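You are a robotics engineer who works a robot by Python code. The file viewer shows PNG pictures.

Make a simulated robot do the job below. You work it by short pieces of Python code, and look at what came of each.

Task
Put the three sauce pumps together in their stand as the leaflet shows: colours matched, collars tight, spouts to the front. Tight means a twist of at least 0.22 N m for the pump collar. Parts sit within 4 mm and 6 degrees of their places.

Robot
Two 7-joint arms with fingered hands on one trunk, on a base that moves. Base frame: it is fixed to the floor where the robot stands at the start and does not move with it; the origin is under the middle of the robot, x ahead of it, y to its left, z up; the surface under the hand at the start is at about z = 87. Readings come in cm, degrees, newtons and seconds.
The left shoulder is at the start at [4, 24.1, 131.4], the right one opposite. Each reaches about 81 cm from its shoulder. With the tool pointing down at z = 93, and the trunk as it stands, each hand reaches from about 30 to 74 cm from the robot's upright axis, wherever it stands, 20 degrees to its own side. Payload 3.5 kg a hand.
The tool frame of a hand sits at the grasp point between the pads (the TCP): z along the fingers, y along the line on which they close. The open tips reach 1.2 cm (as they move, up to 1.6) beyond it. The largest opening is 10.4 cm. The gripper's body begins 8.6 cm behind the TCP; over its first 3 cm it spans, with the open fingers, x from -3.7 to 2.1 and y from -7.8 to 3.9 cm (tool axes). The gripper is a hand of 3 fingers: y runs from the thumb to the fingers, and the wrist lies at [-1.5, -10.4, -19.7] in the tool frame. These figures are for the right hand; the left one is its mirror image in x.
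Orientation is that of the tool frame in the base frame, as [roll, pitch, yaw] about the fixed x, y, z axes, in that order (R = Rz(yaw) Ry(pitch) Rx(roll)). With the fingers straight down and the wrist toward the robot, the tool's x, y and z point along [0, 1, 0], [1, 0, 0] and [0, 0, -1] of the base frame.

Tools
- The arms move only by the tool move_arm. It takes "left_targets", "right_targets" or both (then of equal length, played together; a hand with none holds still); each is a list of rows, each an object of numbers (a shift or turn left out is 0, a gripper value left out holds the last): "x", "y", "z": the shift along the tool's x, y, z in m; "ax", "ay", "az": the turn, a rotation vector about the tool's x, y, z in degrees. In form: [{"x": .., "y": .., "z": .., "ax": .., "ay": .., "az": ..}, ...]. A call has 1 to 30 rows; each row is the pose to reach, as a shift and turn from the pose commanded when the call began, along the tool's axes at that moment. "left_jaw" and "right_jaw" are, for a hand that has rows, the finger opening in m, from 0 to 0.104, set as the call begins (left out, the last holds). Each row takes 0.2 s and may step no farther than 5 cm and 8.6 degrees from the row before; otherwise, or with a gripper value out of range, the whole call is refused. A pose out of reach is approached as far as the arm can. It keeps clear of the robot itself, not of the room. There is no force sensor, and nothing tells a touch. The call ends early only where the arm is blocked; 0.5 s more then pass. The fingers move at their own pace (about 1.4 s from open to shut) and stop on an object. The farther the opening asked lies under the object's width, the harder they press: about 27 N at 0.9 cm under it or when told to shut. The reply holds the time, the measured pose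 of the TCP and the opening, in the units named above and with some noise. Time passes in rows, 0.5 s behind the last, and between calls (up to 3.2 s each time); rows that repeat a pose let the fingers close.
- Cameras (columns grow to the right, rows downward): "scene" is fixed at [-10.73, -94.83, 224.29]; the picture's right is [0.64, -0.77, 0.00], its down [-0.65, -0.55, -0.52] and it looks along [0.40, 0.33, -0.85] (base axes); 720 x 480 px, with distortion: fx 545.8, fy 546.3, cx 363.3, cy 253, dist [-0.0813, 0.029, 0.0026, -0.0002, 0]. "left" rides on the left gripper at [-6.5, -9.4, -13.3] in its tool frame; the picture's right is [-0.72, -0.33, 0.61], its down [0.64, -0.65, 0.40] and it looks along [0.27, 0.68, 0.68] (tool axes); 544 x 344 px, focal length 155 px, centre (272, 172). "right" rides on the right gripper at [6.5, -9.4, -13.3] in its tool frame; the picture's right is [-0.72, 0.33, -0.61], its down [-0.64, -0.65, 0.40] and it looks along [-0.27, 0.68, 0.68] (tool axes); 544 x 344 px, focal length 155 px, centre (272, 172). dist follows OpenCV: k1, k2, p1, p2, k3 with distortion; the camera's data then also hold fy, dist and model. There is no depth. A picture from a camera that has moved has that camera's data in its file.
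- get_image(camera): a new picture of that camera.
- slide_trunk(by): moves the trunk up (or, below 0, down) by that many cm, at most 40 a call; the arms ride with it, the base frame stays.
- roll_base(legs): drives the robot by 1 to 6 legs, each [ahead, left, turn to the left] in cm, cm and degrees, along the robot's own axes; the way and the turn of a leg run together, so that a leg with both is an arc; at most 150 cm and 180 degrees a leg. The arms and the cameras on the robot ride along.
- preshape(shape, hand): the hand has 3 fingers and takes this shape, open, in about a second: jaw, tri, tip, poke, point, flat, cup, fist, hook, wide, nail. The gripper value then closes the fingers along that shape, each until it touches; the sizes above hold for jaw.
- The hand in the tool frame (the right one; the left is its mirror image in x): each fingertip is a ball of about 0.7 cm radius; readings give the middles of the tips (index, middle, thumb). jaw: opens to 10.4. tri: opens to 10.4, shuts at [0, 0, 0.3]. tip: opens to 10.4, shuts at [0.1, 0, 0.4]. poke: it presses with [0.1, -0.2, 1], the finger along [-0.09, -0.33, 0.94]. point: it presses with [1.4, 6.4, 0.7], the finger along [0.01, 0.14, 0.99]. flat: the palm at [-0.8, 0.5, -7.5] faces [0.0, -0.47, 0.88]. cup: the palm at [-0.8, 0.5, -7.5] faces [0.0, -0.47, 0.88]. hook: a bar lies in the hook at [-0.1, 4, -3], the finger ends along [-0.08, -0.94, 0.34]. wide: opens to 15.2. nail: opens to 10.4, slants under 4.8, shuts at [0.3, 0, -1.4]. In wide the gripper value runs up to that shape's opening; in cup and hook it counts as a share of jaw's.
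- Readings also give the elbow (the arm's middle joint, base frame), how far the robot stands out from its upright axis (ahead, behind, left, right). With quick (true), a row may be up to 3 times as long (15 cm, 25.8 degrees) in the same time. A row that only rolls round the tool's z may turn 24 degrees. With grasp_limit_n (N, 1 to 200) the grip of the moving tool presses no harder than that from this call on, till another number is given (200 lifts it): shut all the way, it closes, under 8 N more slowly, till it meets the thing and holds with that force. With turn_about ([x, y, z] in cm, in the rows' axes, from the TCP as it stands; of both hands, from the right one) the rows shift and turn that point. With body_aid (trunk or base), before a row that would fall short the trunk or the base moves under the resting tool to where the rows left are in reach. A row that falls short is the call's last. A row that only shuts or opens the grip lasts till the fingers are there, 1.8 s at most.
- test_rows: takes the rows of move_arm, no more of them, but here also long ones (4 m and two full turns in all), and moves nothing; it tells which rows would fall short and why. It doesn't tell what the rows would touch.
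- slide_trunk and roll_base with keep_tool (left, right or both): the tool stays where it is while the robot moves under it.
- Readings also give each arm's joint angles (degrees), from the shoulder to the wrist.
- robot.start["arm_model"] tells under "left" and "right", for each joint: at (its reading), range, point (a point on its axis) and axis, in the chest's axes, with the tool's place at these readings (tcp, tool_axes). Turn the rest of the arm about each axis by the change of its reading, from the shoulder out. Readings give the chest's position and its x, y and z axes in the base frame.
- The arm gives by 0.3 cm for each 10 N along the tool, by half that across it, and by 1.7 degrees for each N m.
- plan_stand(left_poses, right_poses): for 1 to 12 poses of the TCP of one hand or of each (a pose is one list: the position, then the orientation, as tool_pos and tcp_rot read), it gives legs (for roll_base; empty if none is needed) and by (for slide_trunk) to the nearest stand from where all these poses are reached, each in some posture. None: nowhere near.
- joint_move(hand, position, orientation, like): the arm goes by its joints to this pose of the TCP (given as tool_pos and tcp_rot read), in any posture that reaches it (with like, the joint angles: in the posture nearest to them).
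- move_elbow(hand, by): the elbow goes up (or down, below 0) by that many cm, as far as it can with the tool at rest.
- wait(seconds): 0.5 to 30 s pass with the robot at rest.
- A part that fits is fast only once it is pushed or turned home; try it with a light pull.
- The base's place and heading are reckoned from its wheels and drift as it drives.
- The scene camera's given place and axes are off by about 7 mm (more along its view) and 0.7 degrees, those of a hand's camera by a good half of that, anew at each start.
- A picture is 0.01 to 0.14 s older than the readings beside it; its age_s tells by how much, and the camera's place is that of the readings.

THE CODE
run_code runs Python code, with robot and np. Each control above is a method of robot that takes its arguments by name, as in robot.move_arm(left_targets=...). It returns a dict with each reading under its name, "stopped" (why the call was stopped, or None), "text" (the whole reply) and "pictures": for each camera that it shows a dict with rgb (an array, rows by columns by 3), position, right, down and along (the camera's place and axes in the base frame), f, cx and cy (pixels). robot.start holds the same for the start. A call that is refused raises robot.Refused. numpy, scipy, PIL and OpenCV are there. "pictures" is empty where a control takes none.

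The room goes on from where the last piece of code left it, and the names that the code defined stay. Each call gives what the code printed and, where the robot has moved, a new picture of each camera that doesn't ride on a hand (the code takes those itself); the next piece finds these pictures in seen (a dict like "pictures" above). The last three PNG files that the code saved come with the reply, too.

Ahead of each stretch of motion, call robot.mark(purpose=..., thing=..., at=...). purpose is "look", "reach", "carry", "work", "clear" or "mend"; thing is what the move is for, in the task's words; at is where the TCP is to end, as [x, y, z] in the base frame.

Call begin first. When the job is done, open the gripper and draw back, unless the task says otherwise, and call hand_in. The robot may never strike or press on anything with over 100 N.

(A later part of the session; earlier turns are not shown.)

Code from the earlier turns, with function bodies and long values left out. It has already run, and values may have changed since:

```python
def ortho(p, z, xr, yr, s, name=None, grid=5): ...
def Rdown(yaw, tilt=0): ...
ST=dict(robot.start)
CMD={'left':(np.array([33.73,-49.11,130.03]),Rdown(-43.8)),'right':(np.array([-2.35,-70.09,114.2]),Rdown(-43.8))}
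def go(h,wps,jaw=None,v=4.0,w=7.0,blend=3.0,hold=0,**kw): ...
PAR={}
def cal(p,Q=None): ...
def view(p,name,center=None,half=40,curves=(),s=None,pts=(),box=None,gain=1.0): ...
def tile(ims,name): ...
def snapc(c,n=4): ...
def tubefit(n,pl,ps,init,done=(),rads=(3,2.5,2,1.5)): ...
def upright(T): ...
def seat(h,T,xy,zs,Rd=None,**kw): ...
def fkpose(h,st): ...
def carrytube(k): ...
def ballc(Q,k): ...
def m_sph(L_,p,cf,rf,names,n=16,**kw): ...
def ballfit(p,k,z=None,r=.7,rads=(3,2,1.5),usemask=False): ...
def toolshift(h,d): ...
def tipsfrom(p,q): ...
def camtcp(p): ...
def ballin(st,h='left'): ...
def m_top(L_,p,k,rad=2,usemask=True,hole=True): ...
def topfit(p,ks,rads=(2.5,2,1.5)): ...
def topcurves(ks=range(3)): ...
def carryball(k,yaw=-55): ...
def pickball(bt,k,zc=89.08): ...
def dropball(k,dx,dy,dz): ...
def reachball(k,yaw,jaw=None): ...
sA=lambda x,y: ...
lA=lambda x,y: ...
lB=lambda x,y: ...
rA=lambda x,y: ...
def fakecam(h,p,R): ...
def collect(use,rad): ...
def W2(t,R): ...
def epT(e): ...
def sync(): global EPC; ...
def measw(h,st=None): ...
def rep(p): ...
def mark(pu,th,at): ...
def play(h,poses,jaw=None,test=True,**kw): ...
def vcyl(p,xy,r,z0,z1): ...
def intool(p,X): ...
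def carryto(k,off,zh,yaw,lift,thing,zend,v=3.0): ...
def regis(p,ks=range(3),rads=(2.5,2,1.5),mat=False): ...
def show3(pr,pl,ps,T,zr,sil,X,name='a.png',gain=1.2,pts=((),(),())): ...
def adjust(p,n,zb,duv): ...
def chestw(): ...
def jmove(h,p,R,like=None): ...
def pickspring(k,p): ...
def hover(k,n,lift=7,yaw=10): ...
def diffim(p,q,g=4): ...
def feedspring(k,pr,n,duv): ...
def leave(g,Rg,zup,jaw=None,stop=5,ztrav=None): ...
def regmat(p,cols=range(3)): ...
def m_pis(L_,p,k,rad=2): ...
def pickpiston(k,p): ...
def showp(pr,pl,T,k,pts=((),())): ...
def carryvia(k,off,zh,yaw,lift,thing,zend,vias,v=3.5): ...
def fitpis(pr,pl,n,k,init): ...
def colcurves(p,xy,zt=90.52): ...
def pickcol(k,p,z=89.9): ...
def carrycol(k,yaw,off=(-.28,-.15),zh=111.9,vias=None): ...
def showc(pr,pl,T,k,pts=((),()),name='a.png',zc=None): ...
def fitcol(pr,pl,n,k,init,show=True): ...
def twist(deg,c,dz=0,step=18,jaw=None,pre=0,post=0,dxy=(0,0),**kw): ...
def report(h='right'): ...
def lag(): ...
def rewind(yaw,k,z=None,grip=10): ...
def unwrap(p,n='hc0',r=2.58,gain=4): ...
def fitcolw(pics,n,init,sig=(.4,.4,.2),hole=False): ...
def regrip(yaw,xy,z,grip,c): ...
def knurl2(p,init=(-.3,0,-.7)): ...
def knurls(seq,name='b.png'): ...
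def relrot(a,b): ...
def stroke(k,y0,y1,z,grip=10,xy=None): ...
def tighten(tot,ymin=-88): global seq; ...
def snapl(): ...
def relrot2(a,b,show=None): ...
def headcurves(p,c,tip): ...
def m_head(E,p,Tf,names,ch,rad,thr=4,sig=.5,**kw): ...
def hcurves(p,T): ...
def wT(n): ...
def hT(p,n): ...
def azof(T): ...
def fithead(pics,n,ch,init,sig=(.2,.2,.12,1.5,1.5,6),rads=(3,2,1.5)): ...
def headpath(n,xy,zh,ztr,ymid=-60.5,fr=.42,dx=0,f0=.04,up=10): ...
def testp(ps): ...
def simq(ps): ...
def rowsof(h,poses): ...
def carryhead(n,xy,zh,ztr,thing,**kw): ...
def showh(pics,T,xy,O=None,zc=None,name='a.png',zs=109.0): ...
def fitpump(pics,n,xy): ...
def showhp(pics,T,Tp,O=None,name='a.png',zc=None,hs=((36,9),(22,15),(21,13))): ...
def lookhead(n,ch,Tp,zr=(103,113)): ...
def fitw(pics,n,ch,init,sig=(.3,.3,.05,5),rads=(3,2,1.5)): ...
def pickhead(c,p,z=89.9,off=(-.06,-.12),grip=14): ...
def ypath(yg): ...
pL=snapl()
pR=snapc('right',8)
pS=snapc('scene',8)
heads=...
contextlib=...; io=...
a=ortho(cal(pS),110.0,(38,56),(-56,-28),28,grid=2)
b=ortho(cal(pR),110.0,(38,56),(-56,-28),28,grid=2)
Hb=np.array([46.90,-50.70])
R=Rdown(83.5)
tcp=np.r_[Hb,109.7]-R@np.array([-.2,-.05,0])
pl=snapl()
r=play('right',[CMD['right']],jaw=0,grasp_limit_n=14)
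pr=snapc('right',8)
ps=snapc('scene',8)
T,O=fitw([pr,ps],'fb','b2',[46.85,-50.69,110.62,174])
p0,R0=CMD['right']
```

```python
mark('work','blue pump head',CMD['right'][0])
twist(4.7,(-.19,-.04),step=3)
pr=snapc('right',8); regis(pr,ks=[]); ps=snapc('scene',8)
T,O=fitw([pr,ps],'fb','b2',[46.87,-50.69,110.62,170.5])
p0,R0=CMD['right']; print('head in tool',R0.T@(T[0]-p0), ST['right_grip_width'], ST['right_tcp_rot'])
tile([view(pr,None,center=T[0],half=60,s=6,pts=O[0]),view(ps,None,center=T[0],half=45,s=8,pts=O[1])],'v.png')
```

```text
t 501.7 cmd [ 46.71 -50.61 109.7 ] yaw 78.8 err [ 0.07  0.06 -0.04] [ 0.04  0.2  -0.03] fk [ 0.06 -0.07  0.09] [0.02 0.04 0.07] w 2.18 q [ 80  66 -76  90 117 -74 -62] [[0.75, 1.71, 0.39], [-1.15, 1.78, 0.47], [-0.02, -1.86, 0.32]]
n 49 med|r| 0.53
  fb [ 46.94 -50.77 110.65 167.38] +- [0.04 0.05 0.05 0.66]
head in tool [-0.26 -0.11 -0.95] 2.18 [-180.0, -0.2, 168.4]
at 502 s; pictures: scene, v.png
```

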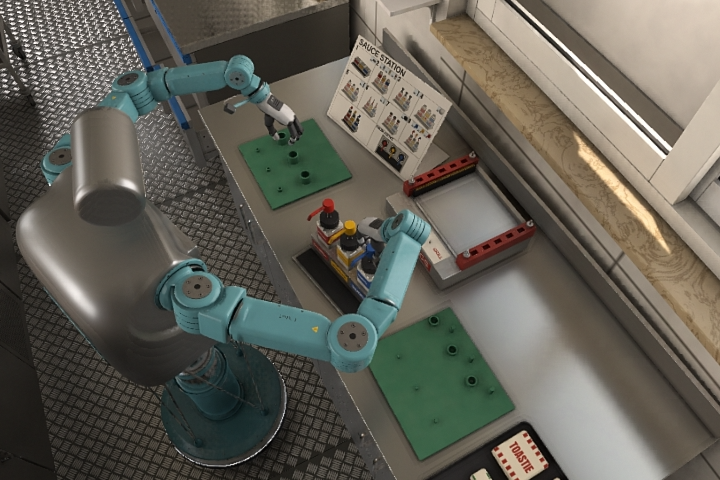

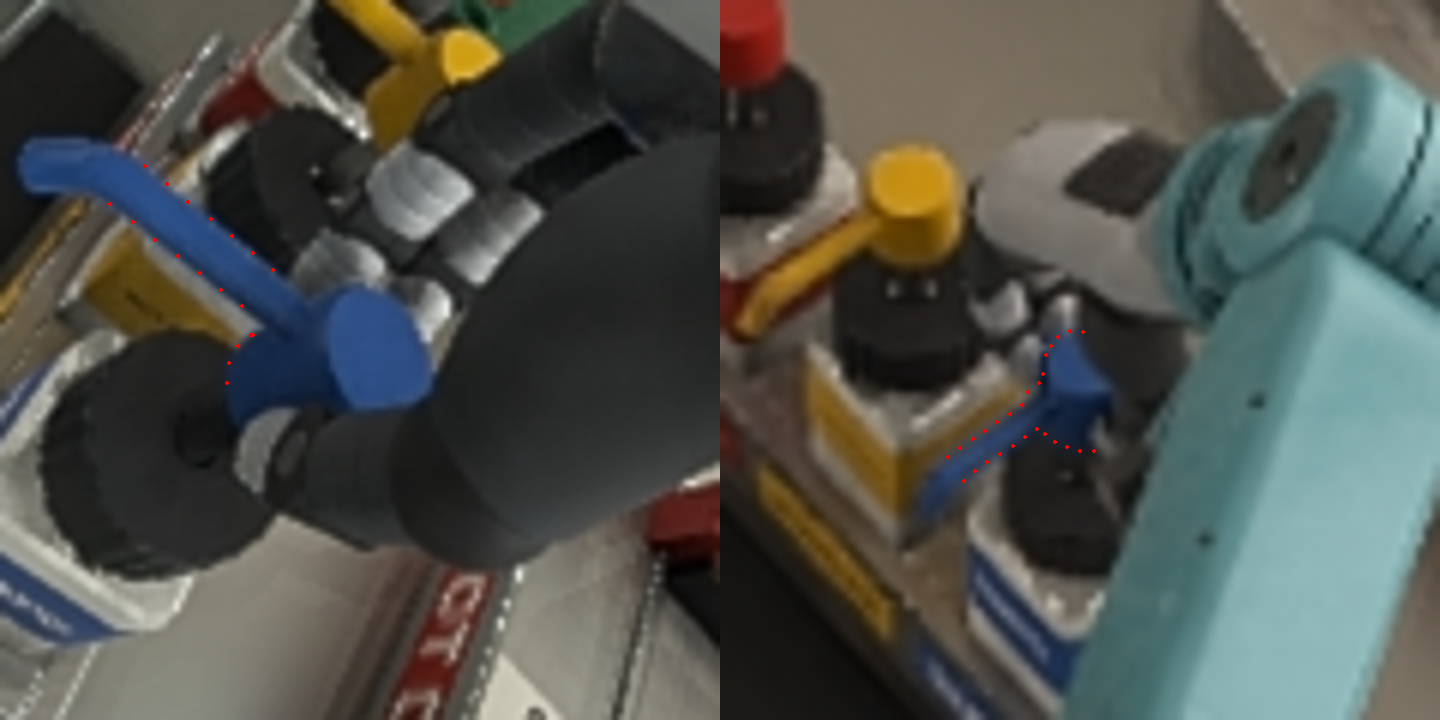

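```python
mark('clear','blue pump head',[43,-68,119])
r=play('right',[CMD['right']],jaw=4.6,grasp_limit_n=14)
pr=snapc('right',8); regis(pr,ks=[]); ps=snapc('scene',8)
T,O=fitw([pr,ps],'fb','b2',[46.87,-50.69,110.62,169])
p0,R0=CMD['right']; print('head in tool',R0.T@(T[0]-p0), ST['right_grip_width'], ST['right_tcp_rot'])
tile([view(pr,None,center=T[0],half=60,s=6,pts=O[0]),view(ps,None,center=T[0],half=45,s=8,pts=O[1])],'v.png')
```

```text
t 503.0 right rows 1 cmd [ 46.71 -50.61 109.7 ] yaw 78.8 err [ 0.07  0.08 -0.04] [ 0.04  0.2  -0.03] fk [ 0.06 -0.07  0.09] [0.02 0.04 0.07] w 4.5 q [ 80  66 -76  90 117 -74 -62] chz 131.17
  NOTE ["right joints allow a turn about the tool's z of: [220.0, -120.0]"]
n 59 med|r| 0.40
  fb [ 46.96 -50.8  110.64 167.5 ] +- [0.03 0.04 0.05 0.52]
head in tool [-0.28 -0.13 -0.94] 4.5 [-180.0, -0.2, 168.4]
at 503 s; pictures: scene, v.png
```

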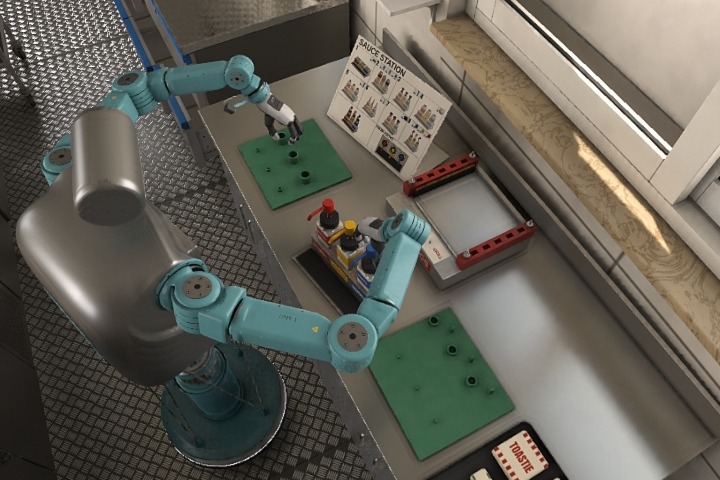

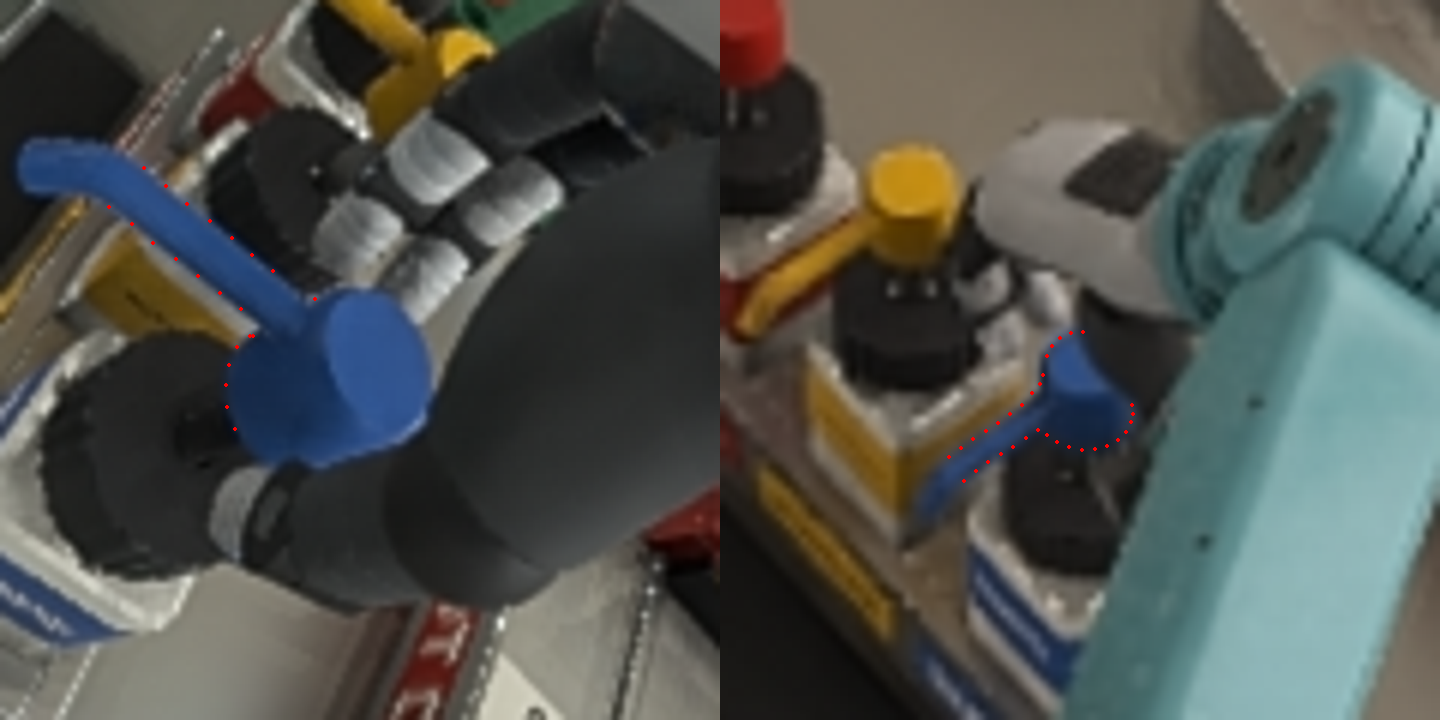

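```python
p0,R0=CMD['right']
mark('clear','blue pump head',[43,-68,119])
go('right',[(p0+[0,0,6.5],R0),([43,-68,119],Rdown(25))],v=3.5,w=8.0,blend=2.0)
pL=snapl(); pR=snapc('right',8); regis(pR,ks=[]); pS=snapc('scene',8)
for n,(ch,init) in heads.items():
    for nm,pp in (('all',[pS,pR,pL]),('S',[pS]),('R',[pR])):
        with contextlib.redirect_stdout(io.StringIO()):
            T,O=fitw(pp,n,ch,init[:3]+[169.5],sig=(.3,.3,.05,8) if nm=='all' else (.2,.2,.03,8))
        print(n,nm,np.round(PAR[n],2),[len(o) for o in O])
a=ortho(cal(pS),110.0,(38,56),(-56,-28),28,grid=2)
b=ortho(cal(pR),110.0,(38,56),(-56,-28),28,grid=2)
tile([a,b],'o1.png')
c0=[48.5,-42,101]
tile([view(pS,None,center=c0,half=75,s=5),view(pR,None,center=c0,half=94,s=4)],'v.png')
```

```text
t 505.5 right rows 10 cmd [ 43. -68. 119.] yaw 25.0 err [ 0.09  0.09 -0.04] [-0.05 -0.36 -0.03] fk [-0.05  0.16 -0.01] [-0.06 -0.31 -0.02] w 4.5 q [ 84  91 -68  94 106 -69 -24] chz 131.55
  NOTE ["right joints allow a turn about the tool's z of: [190.0, -70.0]"]
fr all [ 50.23 -33.08 110.5  169.62] [42, 43, 43]
fr S [ 50.13 -33.1  110.53 169.61] [43]
fr R [ 50.19 -33.14 110.53 169.27] [43]
fy all [ 48.59 -42.01 110.5  170.34] [44, 43, 44]
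fy S [ 48.51 -42.04 110.54 169.81] [44]
fy R [ 48.6  -42.01 110.54 171.19] [44]
fb all [ 46.91 -50.75 110.63 167.97] [42, 44, 31]
fb S [ 46.85 -50.73 110.64 168.96] [43]
fb R [ 46.85 -50.78 110.63 166.96] [44]
at 505 s; pictures: scene, o1.png, v.png
```

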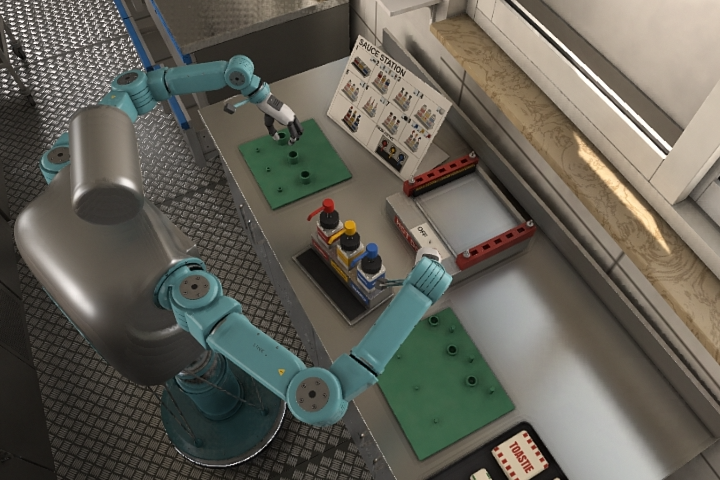

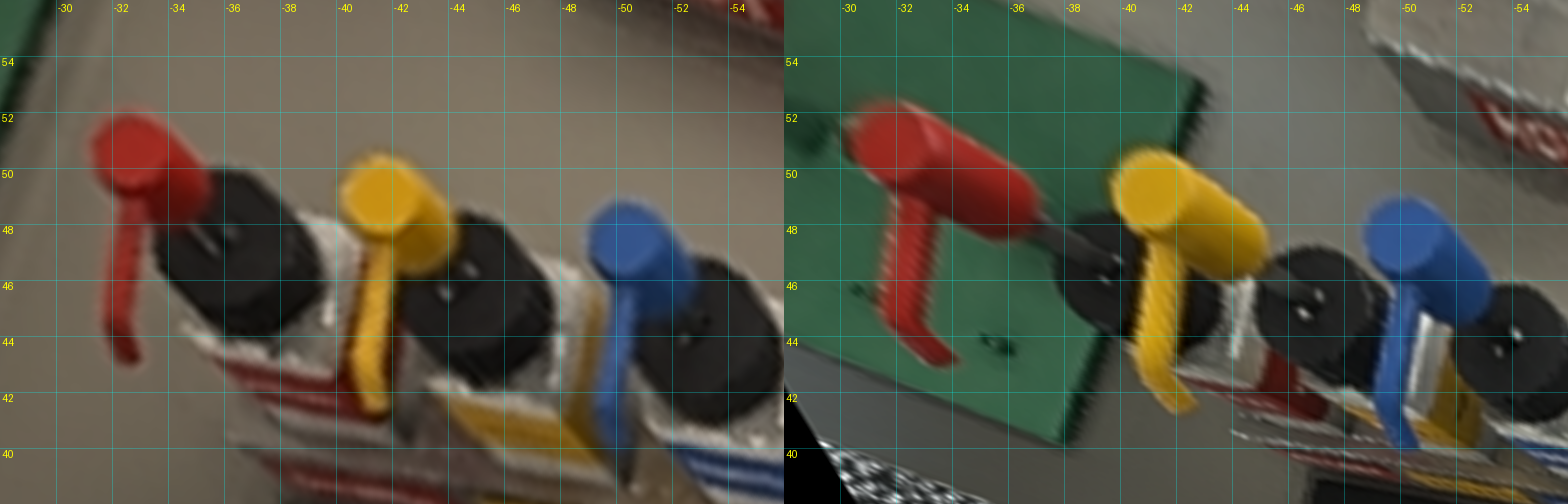

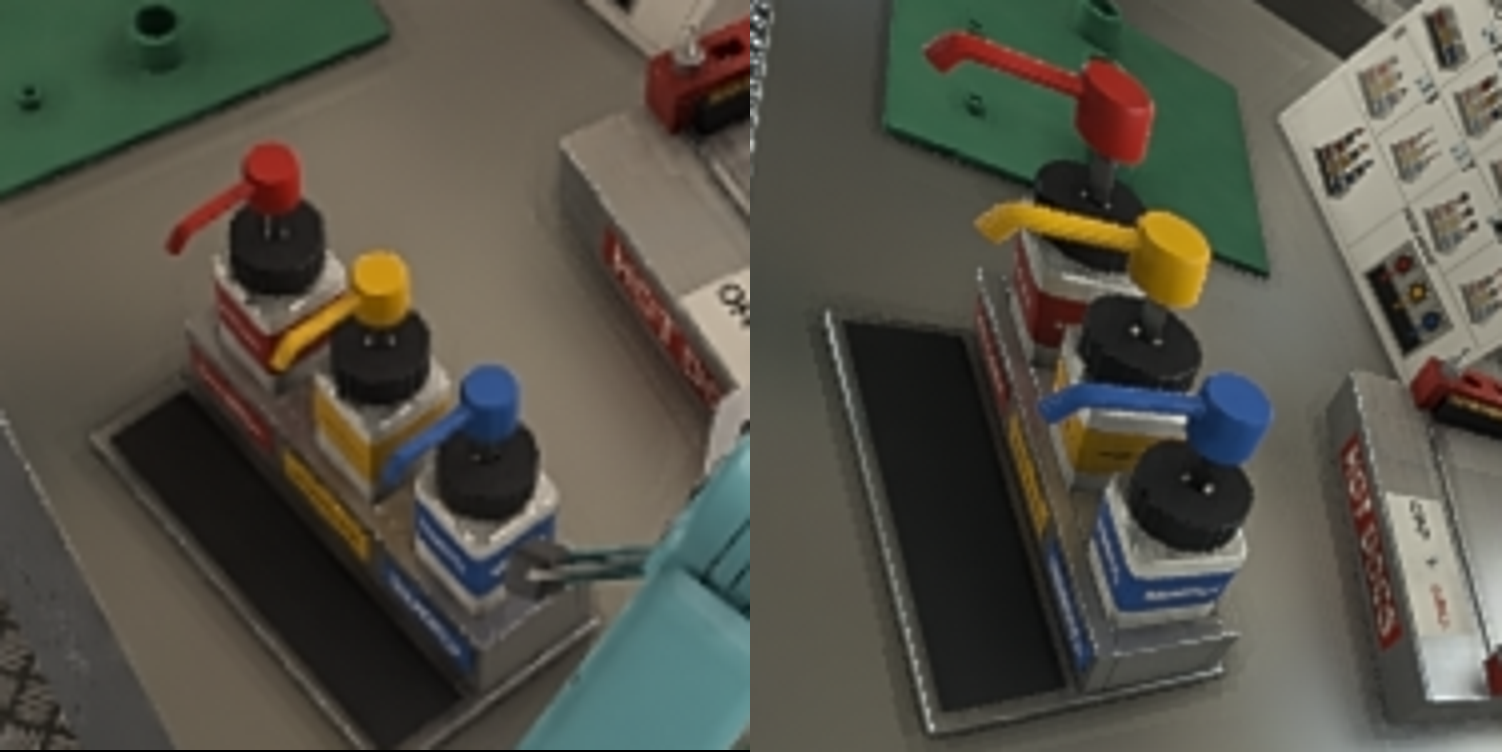

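Request:
hand_in()

```text
Handed in.
```

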